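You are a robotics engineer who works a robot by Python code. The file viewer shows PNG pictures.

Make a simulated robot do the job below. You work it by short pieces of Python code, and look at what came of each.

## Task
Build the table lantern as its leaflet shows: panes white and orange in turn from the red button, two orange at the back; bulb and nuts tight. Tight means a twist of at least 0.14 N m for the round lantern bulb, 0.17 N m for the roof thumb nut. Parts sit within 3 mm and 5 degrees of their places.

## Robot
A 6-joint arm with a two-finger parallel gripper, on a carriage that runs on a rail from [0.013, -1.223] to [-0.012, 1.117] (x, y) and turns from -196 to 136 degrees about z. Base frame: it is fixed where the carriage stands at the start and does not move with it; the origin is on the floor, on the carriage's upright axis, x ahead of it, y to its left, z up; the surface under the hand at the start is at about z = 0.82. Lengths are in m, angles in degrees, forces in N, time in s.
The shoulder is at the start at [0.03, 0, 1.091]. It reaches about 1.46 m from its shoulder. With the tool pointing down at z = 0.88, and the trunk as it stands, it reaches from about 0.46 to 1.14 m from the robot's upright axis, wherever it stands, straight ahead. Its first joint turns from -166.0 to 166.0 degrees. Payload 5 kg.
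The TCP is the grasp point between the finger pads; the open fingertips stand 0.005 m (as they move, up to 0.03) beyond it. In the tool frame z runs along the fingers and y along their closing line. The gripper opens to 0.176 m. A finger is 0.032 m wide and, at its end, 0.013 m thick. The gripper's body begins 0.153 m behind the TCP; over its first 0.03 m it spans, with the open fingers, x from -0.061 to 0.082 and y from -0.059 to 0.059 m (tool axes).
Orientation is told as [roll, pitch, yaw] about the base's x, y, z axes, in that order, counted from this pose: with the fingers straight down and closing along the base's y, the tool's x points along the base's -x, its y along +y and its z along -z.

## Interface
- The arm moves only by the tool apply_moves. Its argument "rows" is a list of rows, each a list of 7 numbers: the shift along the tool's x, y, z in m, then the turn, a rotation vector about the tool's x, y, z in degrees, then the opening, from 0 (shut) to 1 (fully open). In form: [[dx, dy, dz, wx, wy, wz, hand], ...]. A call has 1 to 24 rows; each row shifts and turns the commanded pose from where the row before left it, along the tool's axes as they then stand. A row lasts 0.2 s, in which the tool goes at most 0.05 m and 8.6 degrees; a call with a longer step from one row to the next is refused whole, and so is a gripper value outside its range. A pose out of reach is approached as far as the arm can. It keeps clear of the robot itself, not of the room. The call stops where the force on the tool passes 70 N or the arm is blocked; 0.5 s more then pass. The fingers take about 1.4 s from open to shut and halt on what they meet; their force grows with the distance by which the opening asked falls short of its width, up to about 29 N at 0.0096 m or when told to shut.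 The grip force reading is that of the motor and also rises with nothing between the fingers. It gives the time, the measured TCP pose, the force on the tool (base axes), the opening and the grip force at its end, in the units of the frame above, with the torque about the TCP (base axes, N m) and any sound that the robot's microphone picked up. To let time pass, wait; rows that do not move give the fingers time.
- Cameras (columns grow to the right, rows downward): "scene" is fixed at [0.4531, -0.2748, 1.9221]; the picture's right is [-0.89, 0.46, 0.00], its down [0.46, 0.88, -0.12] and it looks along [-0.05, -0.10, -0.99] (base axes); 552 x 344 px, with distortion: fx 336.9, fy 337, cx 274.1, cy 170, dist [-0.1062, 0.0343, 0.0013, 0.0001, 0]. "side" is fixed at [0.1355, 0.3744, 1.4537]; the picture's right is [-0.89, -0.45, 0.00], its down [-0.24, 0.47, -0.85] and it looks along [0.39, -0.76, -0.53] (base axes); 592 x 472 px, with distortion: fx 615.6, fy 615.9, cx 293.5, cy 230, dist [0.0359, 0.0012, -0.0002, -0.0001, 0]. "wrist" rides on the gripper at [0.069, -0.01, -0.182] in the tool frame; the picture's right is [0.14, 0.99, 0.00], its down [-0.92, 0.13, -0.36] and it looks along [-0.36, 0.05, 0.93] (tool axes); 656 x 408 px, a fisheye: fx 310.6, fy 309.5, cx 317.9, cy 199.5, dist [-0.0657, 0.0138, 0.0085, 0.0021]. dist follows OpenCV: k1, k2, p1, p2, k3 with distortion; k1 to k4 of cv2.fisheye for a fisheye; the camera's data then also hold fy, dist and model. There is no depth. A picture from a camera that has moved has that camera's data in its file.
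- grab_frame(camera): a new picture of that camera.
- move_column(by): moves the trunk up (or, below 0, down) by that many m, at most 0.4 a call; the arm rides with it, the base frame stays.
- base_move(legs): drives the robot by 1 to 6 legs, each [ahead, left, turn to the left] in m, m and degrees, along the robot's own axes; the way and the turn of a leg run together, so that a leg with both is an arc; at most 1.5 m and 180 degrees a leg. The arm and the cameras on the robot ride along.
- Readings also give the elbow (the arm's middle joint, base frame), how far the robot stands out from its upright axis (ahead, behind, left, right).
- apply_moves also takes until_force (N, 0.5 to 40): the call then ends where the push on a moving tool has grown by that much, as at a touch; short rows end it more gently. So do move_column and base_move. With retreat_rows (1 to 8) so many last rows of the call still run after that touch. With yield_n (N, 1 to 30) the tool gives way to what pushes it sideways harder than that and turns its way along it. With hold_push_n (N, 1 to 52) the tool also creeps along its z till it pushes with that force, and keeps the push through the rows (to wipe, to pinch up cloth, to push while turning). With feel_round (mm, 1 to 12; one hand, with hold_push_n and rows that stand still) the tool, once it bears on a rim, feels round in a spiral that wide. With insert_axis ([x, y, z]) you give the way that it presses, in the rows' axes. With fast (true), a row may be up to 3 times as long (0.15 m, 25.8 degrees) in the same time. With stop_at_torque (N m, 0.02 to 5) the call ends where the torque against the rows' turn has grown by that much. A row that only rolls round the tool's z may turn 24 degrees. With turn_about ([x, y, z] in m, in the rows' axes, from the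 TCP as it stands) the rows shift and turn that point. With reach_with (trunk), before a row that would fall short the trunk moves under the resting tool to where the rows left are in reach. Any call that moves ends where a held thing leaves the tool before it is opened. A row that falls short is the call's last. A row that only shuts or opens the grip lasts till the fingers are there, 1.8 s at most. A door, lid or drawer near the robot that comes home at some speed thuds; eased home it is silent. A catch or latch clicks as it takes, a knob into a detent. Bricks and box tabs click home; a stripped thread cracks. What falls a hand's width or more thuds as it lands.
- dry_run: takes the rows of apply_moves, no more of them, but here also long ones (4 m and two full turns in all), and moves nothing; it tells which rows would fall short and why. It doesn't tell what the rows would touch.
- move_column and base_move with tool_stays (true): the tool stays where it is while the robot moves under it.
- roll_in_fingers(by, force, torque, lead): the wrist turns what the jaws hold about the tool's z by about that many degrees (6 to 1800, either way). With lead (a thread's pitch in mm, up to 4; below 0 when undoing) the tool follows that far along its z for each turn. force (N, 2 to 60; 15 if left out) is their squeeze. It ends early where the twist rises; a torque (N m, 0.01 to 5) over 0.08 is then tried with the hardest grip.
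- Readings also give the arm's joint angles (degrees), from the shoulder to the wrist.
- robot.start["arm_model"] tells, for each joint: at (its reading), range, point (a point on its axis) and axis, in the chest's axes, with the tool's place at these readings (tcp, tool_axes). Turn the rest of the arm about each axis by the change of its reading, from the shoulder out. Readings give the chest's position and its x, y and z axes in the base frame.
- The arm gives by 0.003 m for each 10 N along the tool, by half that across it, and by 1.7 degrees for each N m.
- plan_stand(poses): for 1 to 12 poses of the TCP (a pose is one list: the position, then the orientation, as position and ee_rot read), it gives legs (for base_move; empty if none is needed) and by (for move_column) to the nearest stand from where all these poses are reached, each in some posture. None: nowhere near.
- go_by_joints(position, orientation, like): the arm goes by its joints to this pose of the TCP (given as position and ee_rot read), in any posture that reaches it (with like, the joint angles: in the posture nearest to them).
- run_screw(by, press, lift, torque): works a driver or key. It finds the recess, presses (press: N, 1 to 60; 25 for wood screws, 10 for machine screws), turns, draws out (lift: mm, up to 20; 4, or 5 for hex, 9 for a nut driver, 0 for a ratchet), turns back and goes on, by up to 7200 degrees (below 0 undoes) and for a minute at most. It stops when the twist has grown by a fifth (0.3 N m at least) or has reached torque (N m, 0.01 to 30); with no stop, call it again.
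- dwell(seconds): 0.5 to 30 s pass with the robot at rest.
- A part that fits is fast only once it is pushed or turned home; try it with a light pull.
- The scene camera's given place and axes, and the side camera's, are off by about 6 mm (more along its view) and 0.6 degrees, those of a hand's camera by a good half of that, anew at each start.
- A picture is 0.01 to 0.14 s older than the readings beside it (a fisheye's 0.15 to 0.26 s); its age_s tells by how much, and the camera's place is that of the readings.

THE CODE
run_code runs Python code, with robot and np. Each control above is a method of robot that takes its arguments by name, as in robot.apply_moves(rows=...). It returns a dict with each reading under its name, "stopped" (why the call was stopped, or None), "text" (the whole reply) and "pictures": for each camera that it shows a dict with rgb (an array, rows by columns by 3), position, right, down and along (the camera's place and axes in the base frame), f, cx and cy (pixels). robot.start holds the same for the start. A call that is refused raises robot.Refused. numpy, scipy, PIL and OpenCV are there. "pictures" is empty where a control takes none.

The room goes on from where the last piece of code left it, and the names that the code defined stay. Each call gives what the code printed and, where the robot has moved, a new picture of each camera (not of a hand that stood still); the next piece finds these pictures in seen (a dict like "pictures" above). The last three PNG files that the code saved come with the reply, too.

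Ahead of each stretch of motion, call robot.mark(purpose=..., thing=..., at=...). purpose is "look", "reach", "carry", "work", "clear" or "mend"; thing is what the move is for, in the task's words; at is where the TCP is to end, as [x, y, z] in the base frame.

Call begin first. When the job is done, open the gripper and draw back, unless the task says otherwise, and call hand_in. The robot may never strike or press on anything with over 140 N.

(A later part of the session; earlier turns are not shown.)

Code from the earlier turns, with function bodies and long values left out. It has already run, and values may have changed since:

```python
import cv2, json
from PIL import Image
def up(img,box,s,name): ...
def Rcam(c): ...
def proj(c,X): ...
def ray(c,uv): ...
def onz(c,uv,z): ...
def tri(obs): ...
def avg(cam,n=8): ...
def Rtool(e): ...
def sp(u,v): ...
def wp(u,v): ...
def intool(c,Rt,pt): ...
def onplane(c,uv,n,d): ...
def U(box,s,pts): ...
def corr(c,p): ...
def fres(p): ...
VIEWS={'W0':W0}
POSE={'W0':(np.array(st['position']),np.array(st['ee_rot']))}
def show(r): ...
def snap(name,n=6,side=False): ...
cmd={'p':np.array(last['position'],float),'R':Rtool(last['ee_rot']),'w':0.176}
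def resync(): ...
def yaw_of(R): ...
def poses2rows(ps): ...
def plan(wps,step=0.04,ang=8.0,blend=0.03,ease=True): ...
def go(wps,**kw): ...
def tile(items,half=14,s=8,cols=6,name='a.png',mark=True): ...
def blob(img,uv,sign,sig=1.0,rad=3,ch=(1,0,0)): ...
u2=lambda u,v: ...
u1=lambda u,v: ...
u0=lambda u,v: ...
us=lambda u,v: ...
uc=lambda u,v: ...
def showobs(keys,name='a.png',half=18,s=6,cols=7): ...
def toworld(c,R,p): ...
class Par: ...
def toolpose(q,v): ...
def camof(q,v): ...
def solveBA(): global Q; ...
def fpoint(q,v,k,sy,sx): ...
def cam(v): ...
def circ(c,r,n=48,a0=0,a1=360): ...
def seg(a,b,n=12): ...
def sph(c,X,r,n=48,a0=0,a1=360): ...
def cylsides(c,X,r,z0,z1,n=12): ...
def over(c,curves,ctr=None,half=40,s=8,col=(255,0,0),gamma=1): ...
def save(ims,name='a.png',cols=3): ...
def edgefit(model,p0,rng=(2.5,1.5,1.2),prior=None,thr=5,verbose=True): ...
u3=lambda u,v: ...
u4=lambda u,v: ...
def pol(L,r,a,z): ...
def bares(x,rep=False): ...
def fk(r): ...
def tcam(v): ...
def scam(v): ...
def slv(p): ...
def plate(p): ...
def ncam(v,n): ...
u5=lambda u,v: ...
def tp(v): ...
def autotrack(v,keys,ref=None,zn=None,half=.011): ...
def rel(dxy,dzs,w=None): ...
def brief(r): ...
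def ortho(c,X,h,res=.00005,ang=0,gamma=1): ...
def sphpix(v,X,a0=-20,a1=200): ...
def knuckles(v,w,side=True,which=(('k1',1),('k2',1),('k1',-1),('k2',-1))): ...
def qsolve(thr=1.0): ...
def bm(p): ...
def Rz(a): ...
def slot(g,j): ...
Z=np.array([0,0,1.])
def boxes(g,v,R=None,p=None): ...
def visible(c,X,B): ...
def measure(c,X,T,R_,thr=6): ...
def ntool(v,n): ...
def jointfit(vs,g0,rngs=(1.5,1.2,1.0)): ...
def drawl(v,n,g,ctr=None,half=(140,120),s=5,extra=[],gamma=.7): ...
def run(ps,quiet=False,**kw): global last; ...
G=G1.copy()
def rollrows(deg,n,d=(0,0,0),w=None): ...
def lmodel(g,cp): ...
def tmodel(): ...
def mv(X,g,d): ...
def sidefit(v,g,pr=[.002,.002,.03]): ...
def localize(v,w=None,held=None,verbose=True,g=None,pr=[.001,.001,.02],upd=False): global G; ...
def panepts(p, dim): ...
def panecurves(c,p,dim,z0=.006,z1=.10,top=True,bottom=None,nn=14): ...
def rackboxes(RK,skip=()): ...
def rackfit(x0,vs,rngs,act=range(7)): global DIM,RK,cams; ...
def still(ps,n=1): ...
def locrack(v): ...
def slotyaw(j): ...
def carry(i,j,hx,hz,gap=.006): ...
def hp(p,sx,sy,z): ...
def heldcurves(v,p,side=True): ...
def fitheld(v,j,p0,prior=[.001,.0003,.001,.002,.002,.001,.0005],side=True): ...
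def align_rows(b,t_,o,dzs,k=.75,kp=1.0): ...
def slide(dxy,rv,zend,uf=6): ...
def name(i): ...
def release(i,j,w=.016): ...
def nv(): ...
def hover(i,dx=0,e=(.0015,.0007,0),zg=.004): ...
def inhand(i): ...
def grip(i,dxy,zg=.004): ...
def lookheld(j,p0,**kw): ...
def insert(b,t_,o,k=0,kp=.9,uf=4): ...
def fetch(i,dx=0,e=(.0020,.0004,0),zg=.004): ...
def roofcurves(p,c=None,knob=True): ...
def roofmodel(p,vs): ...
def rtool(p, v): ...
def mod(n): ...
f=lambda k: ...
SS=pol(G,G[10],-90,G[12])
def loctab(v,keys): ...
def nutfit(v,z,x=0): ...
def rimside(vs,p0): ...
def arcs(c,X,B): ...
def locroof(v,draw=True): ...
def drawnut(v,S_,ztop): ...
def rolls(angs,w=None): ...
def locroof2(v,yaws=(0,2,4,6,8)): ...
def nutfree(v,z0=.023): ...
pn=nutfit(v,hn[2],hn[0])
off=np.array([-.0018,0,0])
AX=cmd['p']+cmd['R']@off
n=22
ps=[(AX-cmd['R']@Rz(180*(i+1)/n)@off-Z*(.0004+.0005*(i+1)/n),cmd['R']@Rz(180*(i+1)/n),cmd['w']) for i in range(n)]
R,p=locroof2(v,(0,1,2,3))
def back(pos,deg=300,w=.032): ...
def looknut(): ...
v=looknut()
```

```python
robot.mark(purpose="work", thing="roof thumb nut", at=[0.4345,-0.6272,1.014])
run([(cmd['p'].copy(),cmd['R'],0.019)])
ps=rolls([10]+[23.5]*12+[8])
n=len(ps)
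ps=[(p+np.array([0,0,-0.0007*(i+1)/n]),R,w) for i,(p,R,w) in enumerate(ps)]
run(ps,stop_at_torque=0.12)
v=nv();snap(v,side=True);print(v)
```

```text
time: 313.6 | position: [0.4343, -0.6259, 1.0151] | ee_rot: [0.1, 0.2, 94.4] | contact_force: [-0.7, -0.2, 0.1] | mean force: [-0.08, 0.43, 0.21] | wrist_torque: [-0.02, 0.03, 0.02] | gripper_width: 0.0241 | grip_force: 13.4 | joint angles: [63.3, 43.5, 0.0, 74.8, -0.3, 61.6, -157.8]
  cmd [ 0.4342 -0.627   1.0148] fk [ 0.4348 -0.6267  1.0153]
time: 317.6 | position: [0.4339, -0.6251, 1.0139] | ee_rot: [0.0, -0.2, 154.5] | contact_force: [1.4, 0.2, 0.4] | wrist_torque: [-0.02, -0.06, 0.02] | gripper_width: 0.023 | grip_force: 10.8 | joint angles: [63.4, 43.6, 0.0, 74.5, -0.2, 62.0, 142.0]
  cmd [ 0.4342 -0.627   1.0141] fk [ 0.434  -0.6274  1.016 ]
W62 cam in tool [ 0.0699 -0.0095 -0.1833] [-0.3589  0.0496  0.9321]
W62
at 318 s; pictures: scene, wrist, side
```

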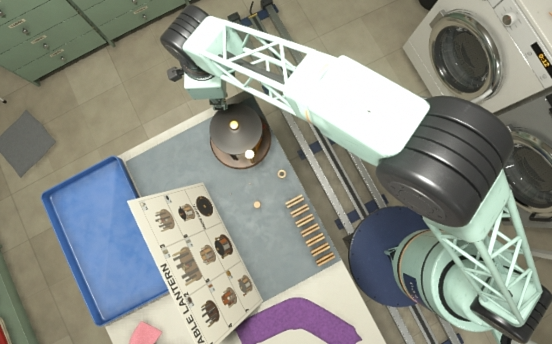

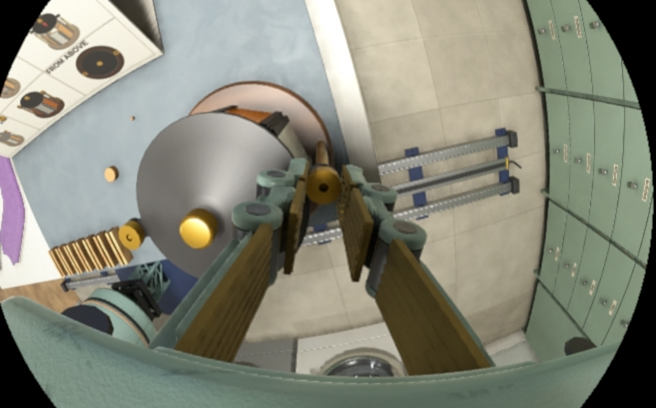

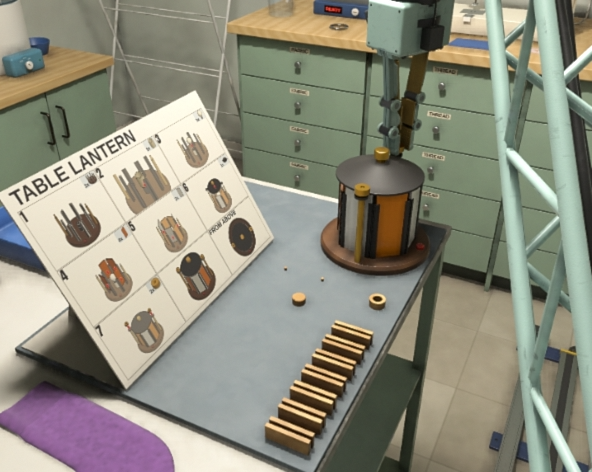

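```python
back([.4342,-.6270,1.0148])
v1=nv();snap(v1,side=False)
run([(cmd['p'].copy(),cmd['R'],0.019)])
ps=rolls([10]+[23.5]*12+[8])
n=len(ps)
ps=[(p+np.array([0,0,-0.0007*(i+1)/n]),R,w) for i,(p,R,w) in enumerate(ps)]
run(ps,stop_at_torque=0.12)
v=nv();snap(v,side=True);print(v1,v)
```

```text
time: 322.2 | position: [0.4359, -0.6257, 1.0154] | ee_rot: [0.1, 0.1, 94.6] | contact_force: [-0.5, -0.8, -0.2] | wrist_torque: [0.01, -0.05, -0.02] | gripper_width: 0.0316 | grip_force: 0.0 | joint angles: [63.3, 43.5, 0.0, 74.7, -0.2, 61.8, -158.1]
  cmd [ 0.4342 -0.627   1.0148] fk [ 0.4351 -0.6262  1.0161]
W63 cam in tool [ 0.0691 -0.0103 -0.1836] [-0.3597  0.0529  0.9316]
time: 322.8 | position: [0.4354, -0.6258, 1.0153] | ee_rot: [0.2, 0.1, 94.6] | contact_force: [-1.2, -0.6, -0.7] | mean force: [-0.71, -0.08, 0.29] | wrist_torque: [0.02, 0.04, -0.01] | gripper_width: 0.0249 | grip_force: 14.9 | joint angles: [63.3, 43.5, 0.0, 74.7, -0.2, 61.8, -158.0]
  cmd [ 0.4342 -0.627   1.0148] fk [ 0.435  -0.6263  1.0161]
time: 326.7 | position: [0.435, -0.6269, 1.0142] | ee_rot: [0.3, -0.4, 154.1] | contact_force: [-1.1, -4.3, -0.1] | wrist_torque: [0.01, 0.0, 0.05] | gripper_width: 0.0249 | grip_force: 15.5 | joint angles: [63.2, 43.6, 0.0, 74.6, -0.4, 61.9, 142.6]
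  cmd [ 0.4342 -0.627   1.0141] fk [ 0.4356 -0.6263  1.0152]
W64 cam in tool [ 0.0684 -0.0108 -0.1823] [-0.3564  0.0479  0.9332]
W63 W64
at 327 s; pictures: scene, wrist, side
```

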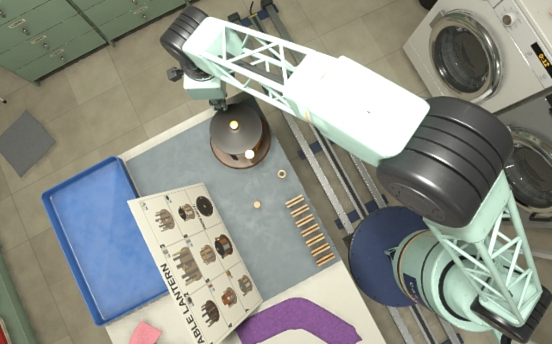

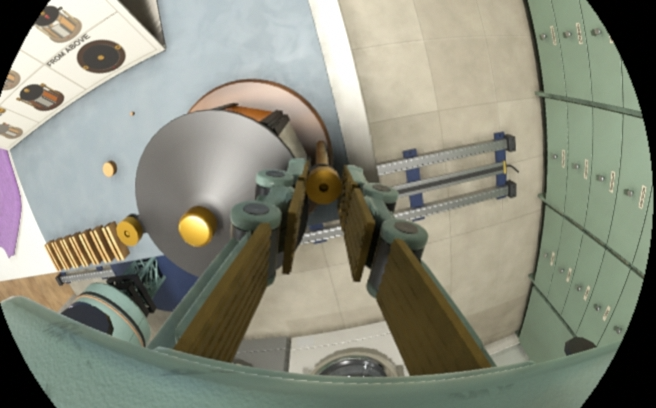

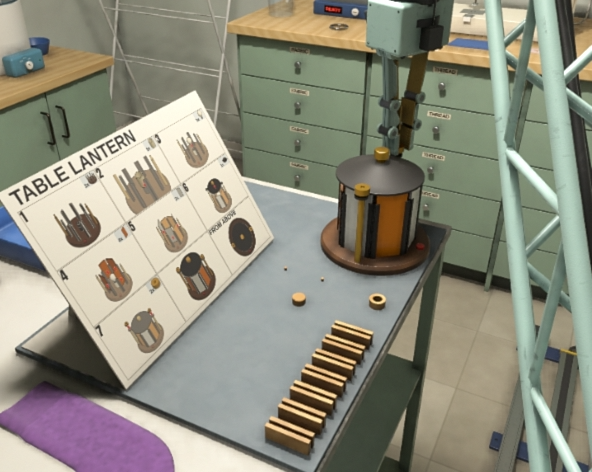

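```python
names=[k for k in VIEWS if k.startswith('W') and not k.endswith('s')][-8:]
print(names)
ims=[]
for k in names:
    im=VIEWS[k]['rgb'].astype(float)[140:220,284:364]
    im=(255*(im/255)**.6).astype(np.uint8)
    im=cv2.resize(im,None,fx=5,fy=5,interpolation=cv2.INTER_CUBIC)
    cv2.putText(im,k+' %.4f %.0f'%(POSE[k][0][2],POSE[k][1][2]),(5,20),0,.6,(255,0,0),2)
    ims.append(im)
Image.fromarray(np.vstack([np.hstack(ims[:4]),np.hstack(ims[4:])])).save('b.png')
```

```text
['W57', 'W58', 'W59', 'W60', 'W61', 'W62', 'W63', 'W64']
at 327 s; pictures: b.png
```

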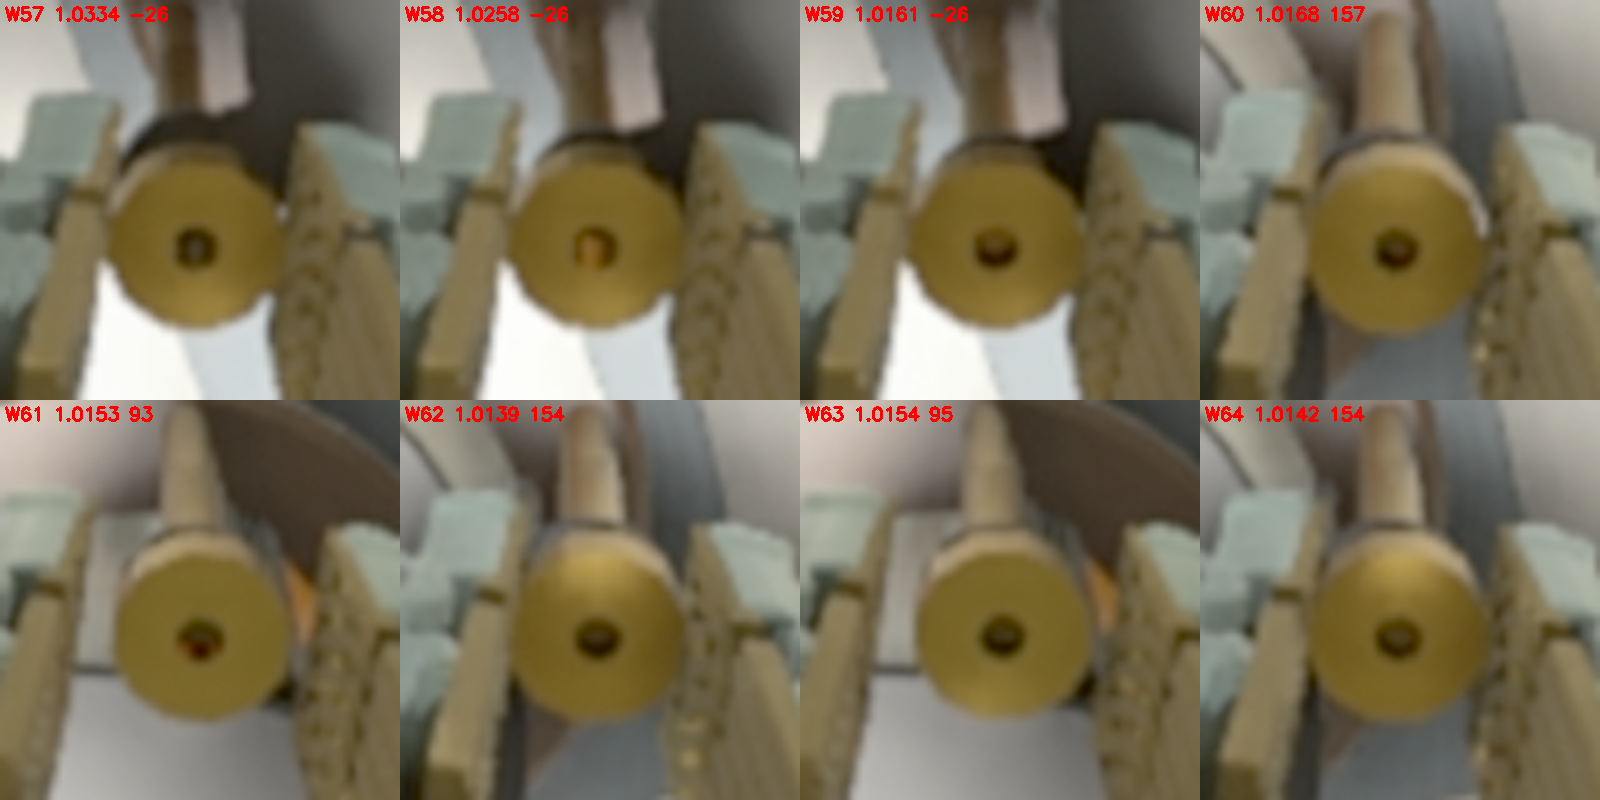

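```python
back([.4342,-.6272,1.0148])
run([(cmd['p'].copy(),cmd['R'],0.019)])
ps=rolls([10]+[23.5]*12+[8])
n=len(ps)
ps=[(p+np.array([0,0,-0.0007*(i+1)/n]),R,w) for i,(p,R,w) in enumerate(ps)]
run(ps,stop_at_torque=0.12)
v=nv();snap(v,side=True);print(v)
def sheet(names,fn='b.png'):
    ims=[]
    for k in names:
        im=VIEWS[k]['rgb'].astype(float)[140:220,284:364]
        im=(255*(im/255)**.6).astype(np.uint8)
        im=cv2.resize(im,None,fx=6,fy=6,interpolation=cv2.INTER_CUBIC)
        cv2.putText(im,k+' %.4f %.0f'%(POSE[k][0][2],POSE[k][1][2]),(5,20),0,.6,(255,0,0),2)
        ims.append(im)
    Image.fromarray(np.hstack(ims)).save(fn)
sheet(['W62','W64',v])
```

```text
time: 331.4 | position: [0.436, -0.6269, 1.0154] | ee_rot: [0.3, 0.0, 94.5] | contact_force: [1.1, 0.1, 0.0] | wrist_torque: [0.02, 0.04, -0.01] | gripper_width: 0.032 | grip_force: 0.0 | joint angles: [63.3, 43.4, 0.0, 74.8, -0.2, 61.8, -157.8]
  cmd [ 0.4342 -0.6272  1.0148] fk [ 0.4349 -0.6256  1.0168]
time: 332.1 | position: [0.4361, -0.627, 1.0153] | ee_rot: [0.2, 0.0, 94.5] | contact_force: [0.7, 0.1, -0.2] | mean force: [0.13, -0.01, -0.08] | wrist_torque: [0.02, -0.07, 0.0] | gripper_width: 0.0246 | grip_force: 15.1 | joint angles: [63.3, 43.4, 0.0, 74.7, -0.1, 61.7, -157.9]
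  cmd [ 0.4342 -0.6272  1.0148] fk [ 0.436  -0.6266  1.0177]
time: 336.1 | position: [0.4354, -0.6273, 1.0148] | ee_rot: [0.2, 0.2, 154.3] | contact_force: [3.3, -1.9, -0.2] | wrist_torque: [-0.03, -0.08, 0.02] | gripper_width: 0.0231 | grip_force: 10.5 | joint angles: [63.4, 43.5, 0.0, 74.8, 0.0, 61.4, 142.1]
  cmd [ 0.4342 -0.6272  1.0141] fk [ 0.4353 -0.6278  1.0153]
W65 cam in tool [ 0.069  -0.0105 -0.1829] [-0.3583  0.0491  0.9323]
W65
at 336 s; pictures: scene, wrist, side, b.png
```

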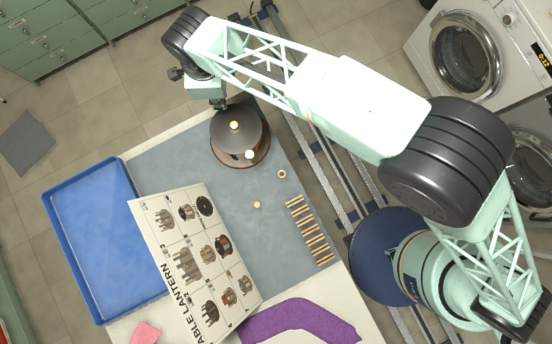

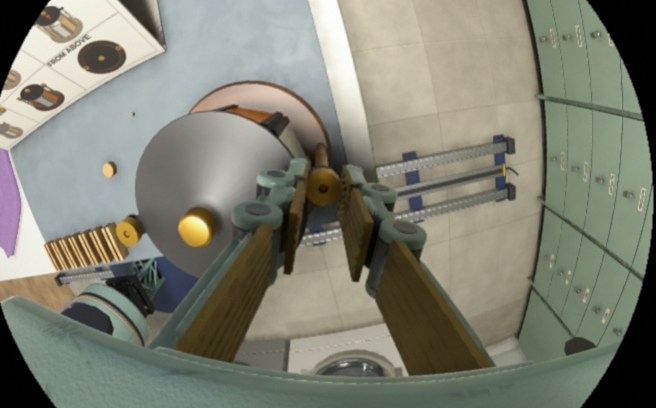

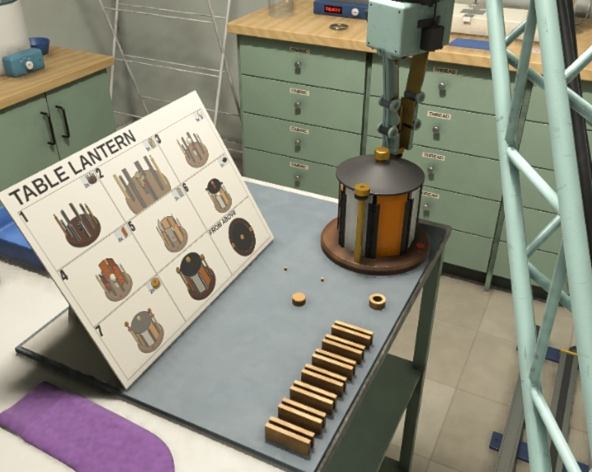

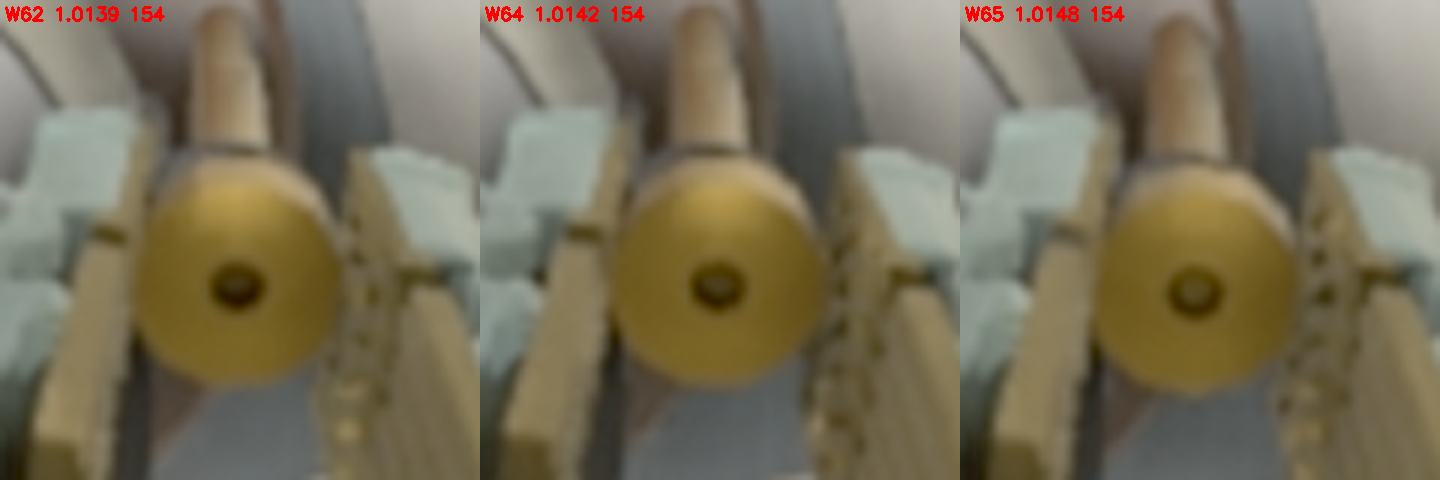

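```python
back([.4342,-.6272,1.0146])
last=robot.roll_in_fingers(by=900,force=15,torque=0.24,lead=0.1); brief(last)
cmd['p']=np.array(last['position'],float);cmd['R']=Rtool(last['ee_rot']);cmd['w']=last['gripper_width']
v=nv();snap(v,side=True);print(v)
sheet(['W64','W65',v])
```

```text
time: 340.6 | position: [0.4349, -0.6256, 1.0152] | ee_rot: [0.2, 0.1, 94.5] | contact_force: [0.6, -0.2, 0.2] | wrist_torque: [0.02, 0.03, 0.01] | gripper_width: 0.0319 | grip_force: 0.0 | joint angles: [63.3, 43.5, 0.0, 74.8, -0.2, 61.7, -158.1]
  cmd [ 0.4342 -0.6272  1.0146] fk [ 0.435  -0.6259  1.0153]
time: 359.1 | position: [0.4345, -0.6264, 1.0137] | ee_rot: [-0.3, 0.2, -74.0] | contact_force: [0.2, -0.2, -0.4] | mean force: [0.04, -0.1, -0.14] | wrist_torque: [-0.01, 0.01, 0.02] | gripper_width: 0.0377 | grip_force: 0.0 | joint angles: [63.3, 43.7, 0.0, 74.5, -0.2, 62.1, 10.6] | fingers rolled: 392.0 | strokes: 4 | stopped: the twist at the wrist rose to the torque asked for
W66 cam in tool [ 0.0698 -0.0078 -0.1819] [-0.3595  0.0494  0.9318]
W66
at 359 s; pictures: scene, wrist, side, b.png
```

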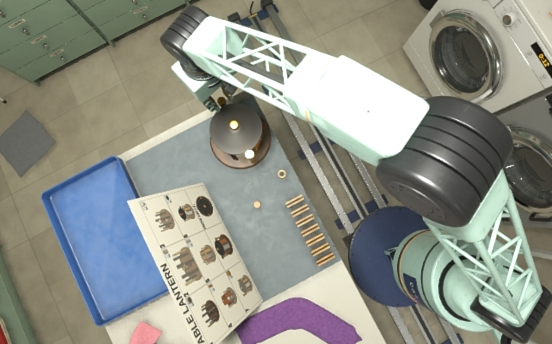

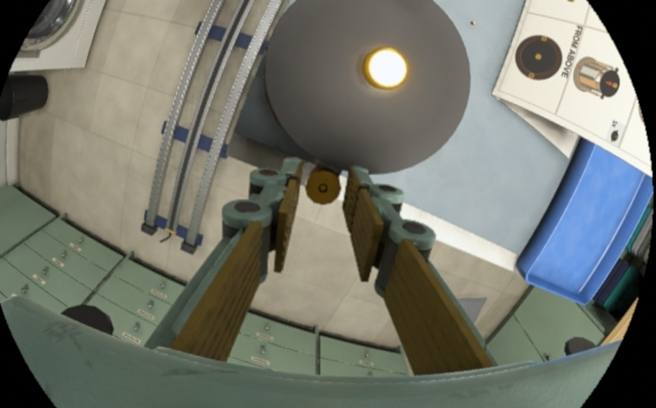

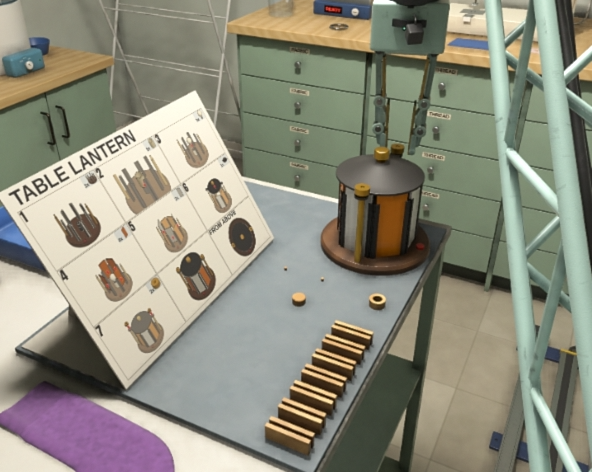

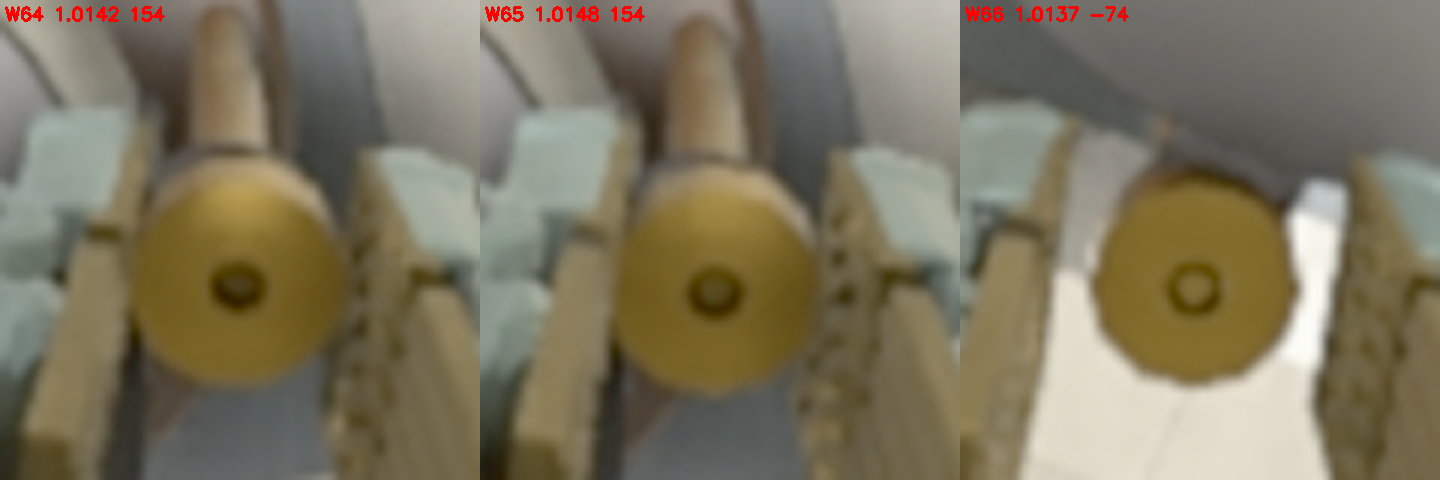

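```python
tgt=[0.46,-0.627,1.16]
robot.mark(purpose="clear", thing="roof thumb nut", at=tgt)
p=cmd['p']
ps=plan([([p[0],p[1],1.07],-74.,0.045),(tgt,-74.,0.11)],step=0.03)
for x in ps: print(x[0],round(x[2],3))
run(ps)
v=nv();snap(v,side=True);print(v)
up(VIEWS[v+'s']['rgb'].astype(np.uint8),(310,130,450,280),6,'a.png')
sc=avg('scene',6)
up(sc['rgb'].astype(np.uint8),(195,85,290,180),8,'b.png')
up(VIEWS[v+'s']['rgb'].astype(np.uint8),(0,85,280,395),4,'c.png')
```

```text
[ 0.4345 -0.6264  1.027 ] 0.039
[ 0.4349 -0.6264  1.0537] 0.044
[ 0.4382 -0.6265  1.0802] 0.054
[ 0.4447 -0.6266  1.1061] 0.071
[ 0.452  -0.6268  1.1318] 0.09
[ 0.4575 -0.6269  1.151 ] 0.104
[ 0.46  -0.627  1.16 ] 0.11
time: 361.0 | position: [0.461, -0.6268, 1.161] | ee_rot: [0.2, -0.1, -73.9] | contact_force: [0.9, -0.3, -0.1] | wrist_torque: [-0.01, 0.01, 0.01] | gripper_width: 0.1104 | grip_force: 0.2 | joint angles: [62.0, 40.8, 0.0, 61.9, 0.1, 77.2, 11.7]
  cmd [ 0.46  -0.627  1.16 ] fk [ 0.4609 -0.6268  1.1613]
W67 cam in tool [ 0.0697 -0.0088 -0.1825] [-0.3576  0.0501  0.9325]
W67
at 361 s; pictures: scene, wrist, side, a.png, b.png, c.png
```

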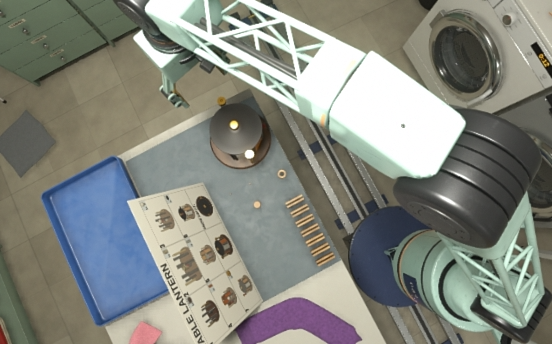

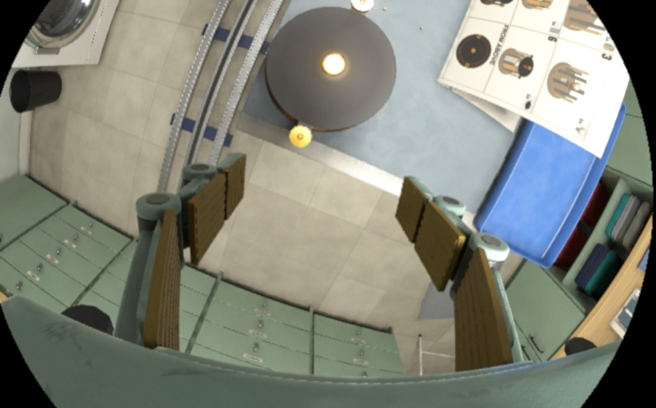

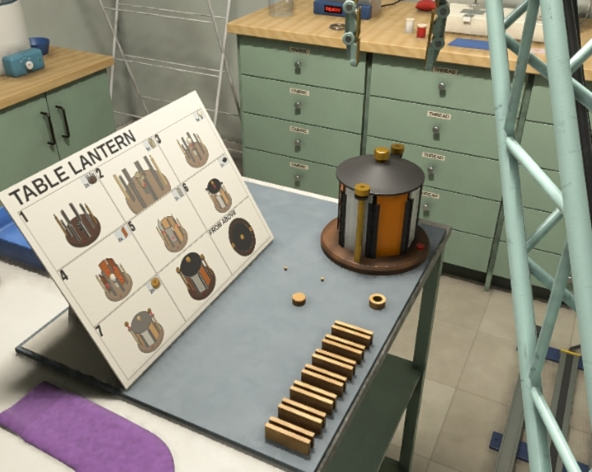

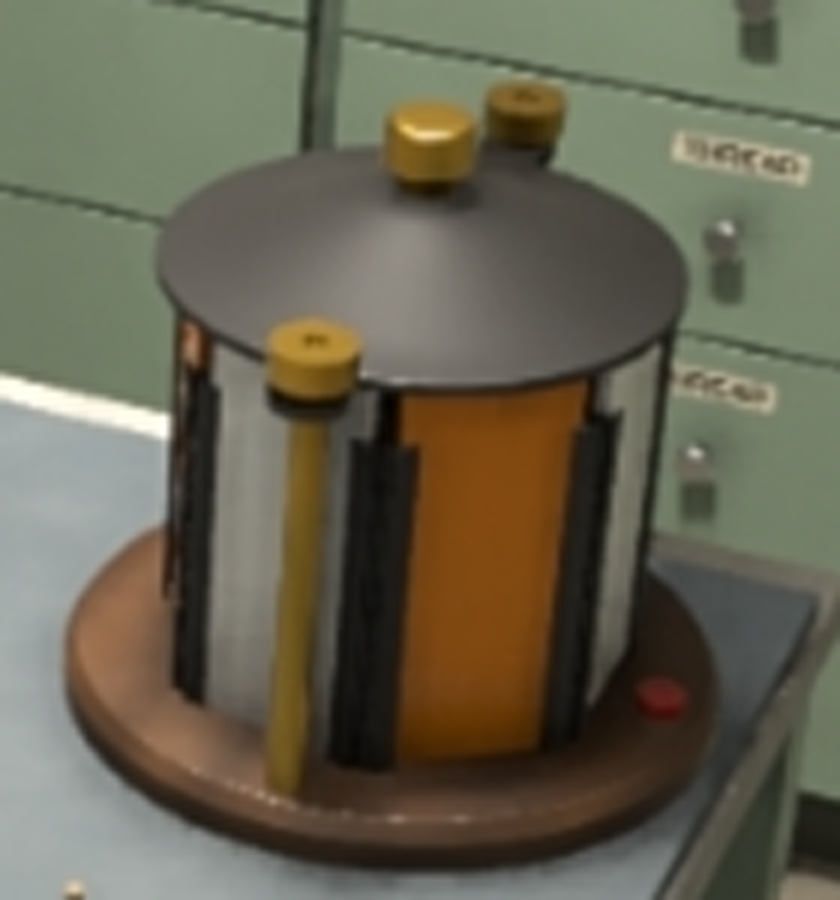

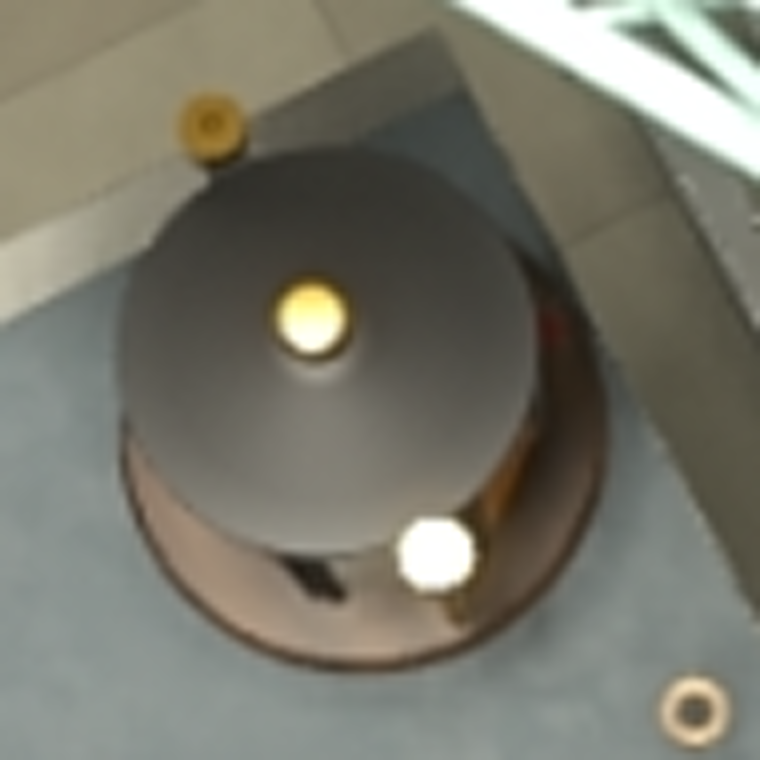

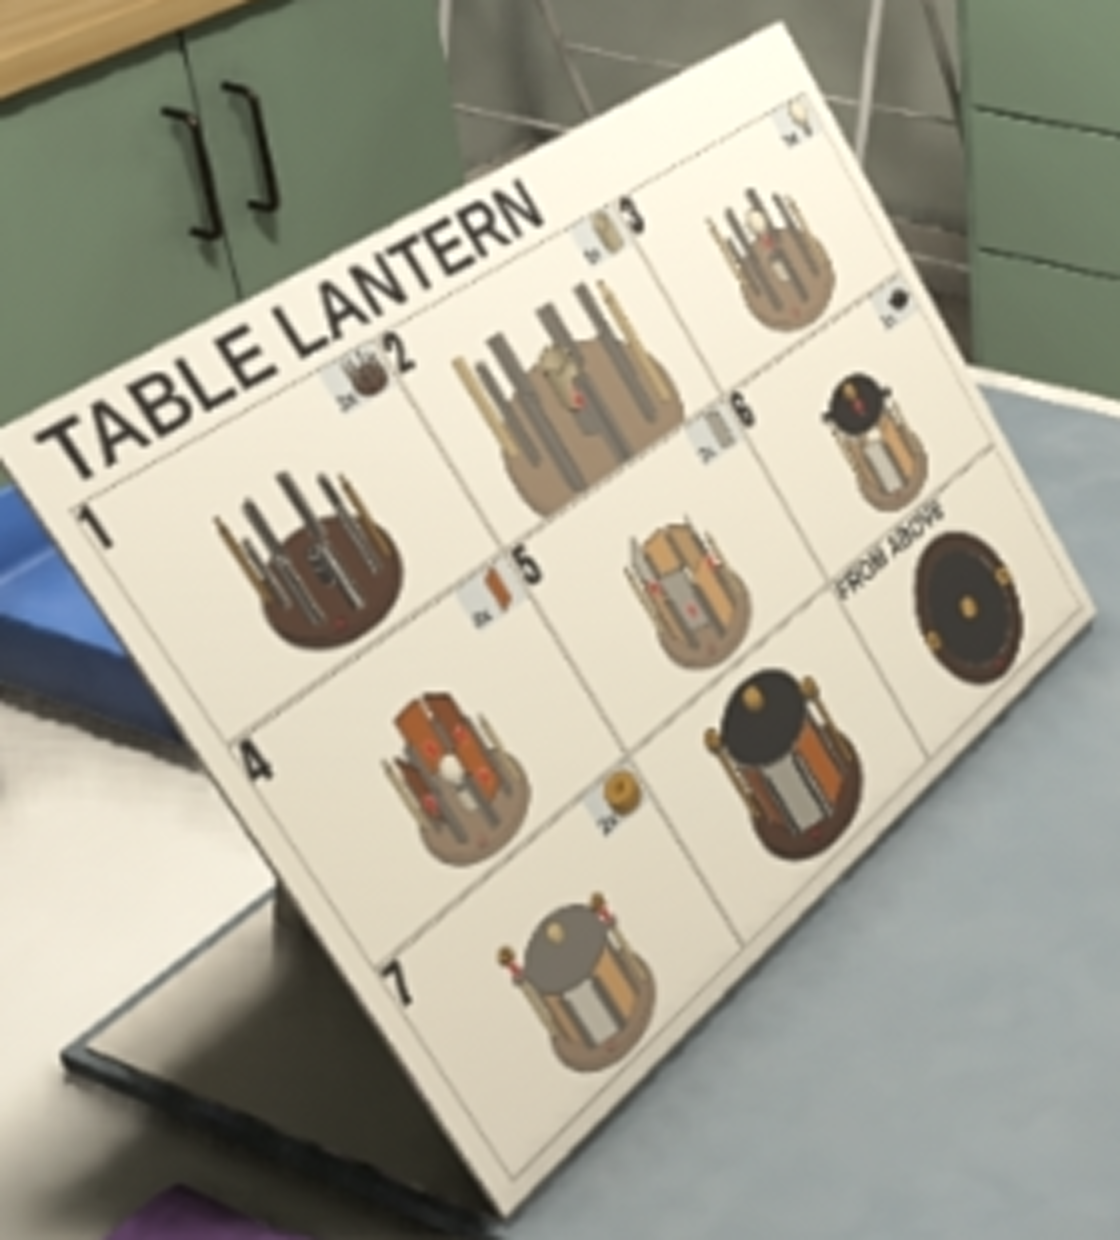

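```python
s0=robot.start['pictures']
A=np.hstack([s0['side']['rgb'],VIEWS[v+'s']['rgb'].astype(np.uint8)])
Image.fromarray(cv2.resize(A,None,fx=1.5,fy=1.5,interpolation=cv2.INTER_CUBIC)).save('a.png')
B=np.hstack([s0['scene']['rgb'][70:344,30:400],sc['rgb'].astype(np.uint8)[70:344,30:400]])
Image.fromarray(cv2.resize(B,None,fx=2.4,fy=2.4,interpolation=cv2.INTER_CUBIC)).save('b.png')
try: print(sidefit(v+'s',G))
except Exception as e: print(e)
```

```text
'nW67'
at 361 s; pictures: a.png, b.png
```

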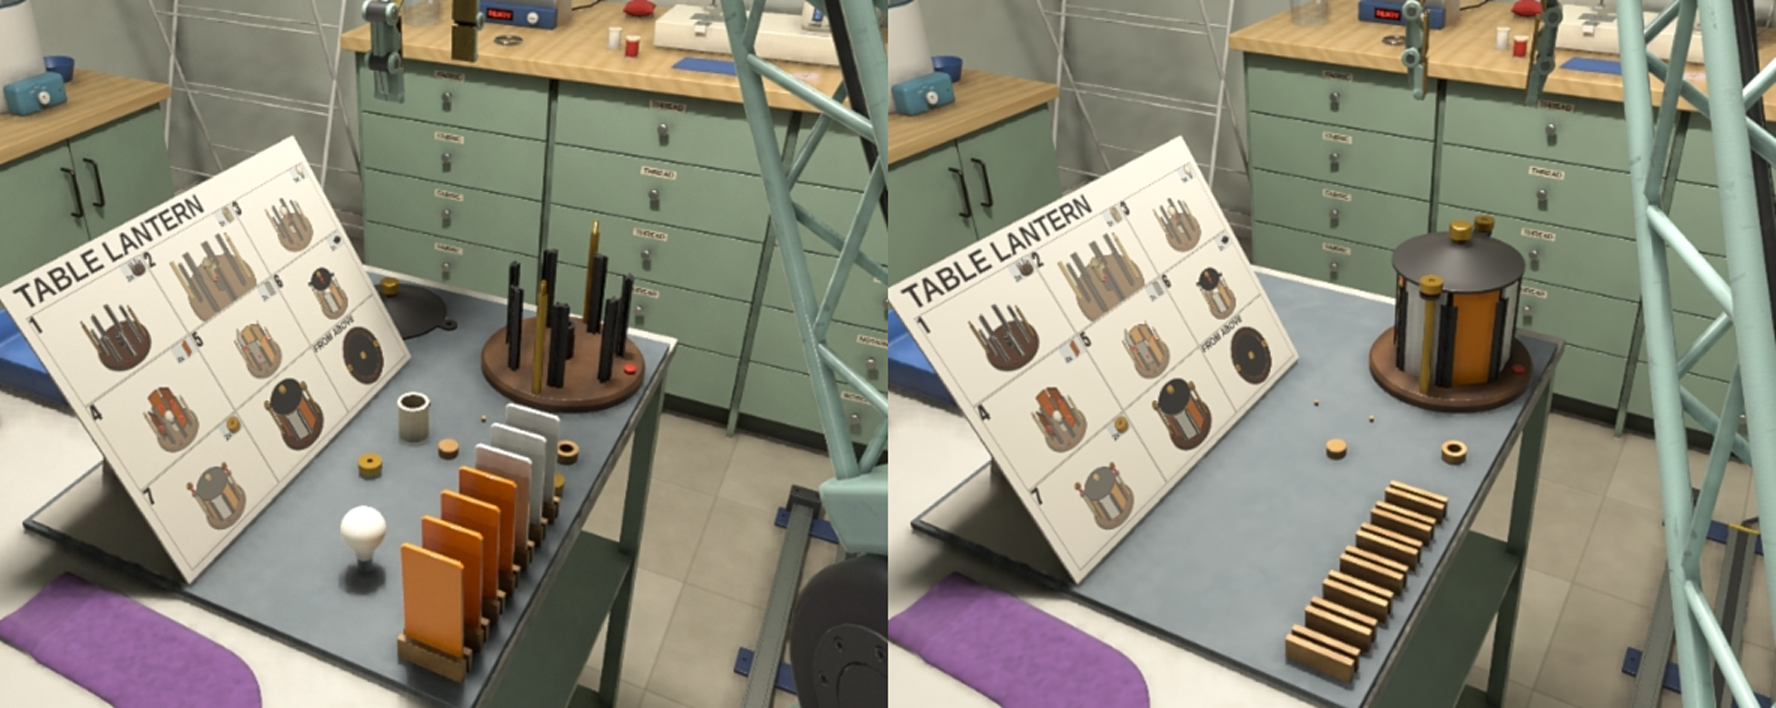

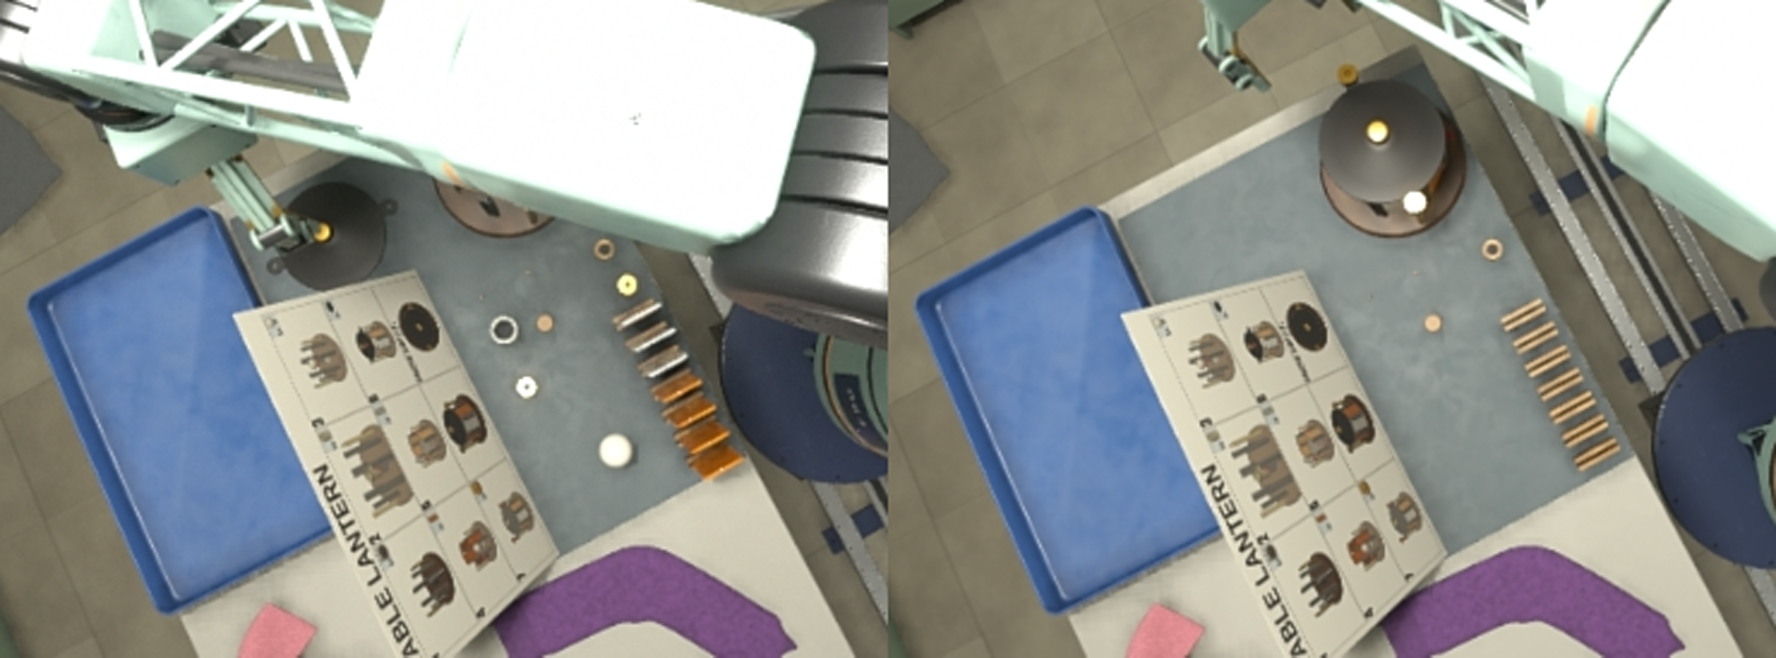

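Request:
hand_in()

```text
Handed in.
```

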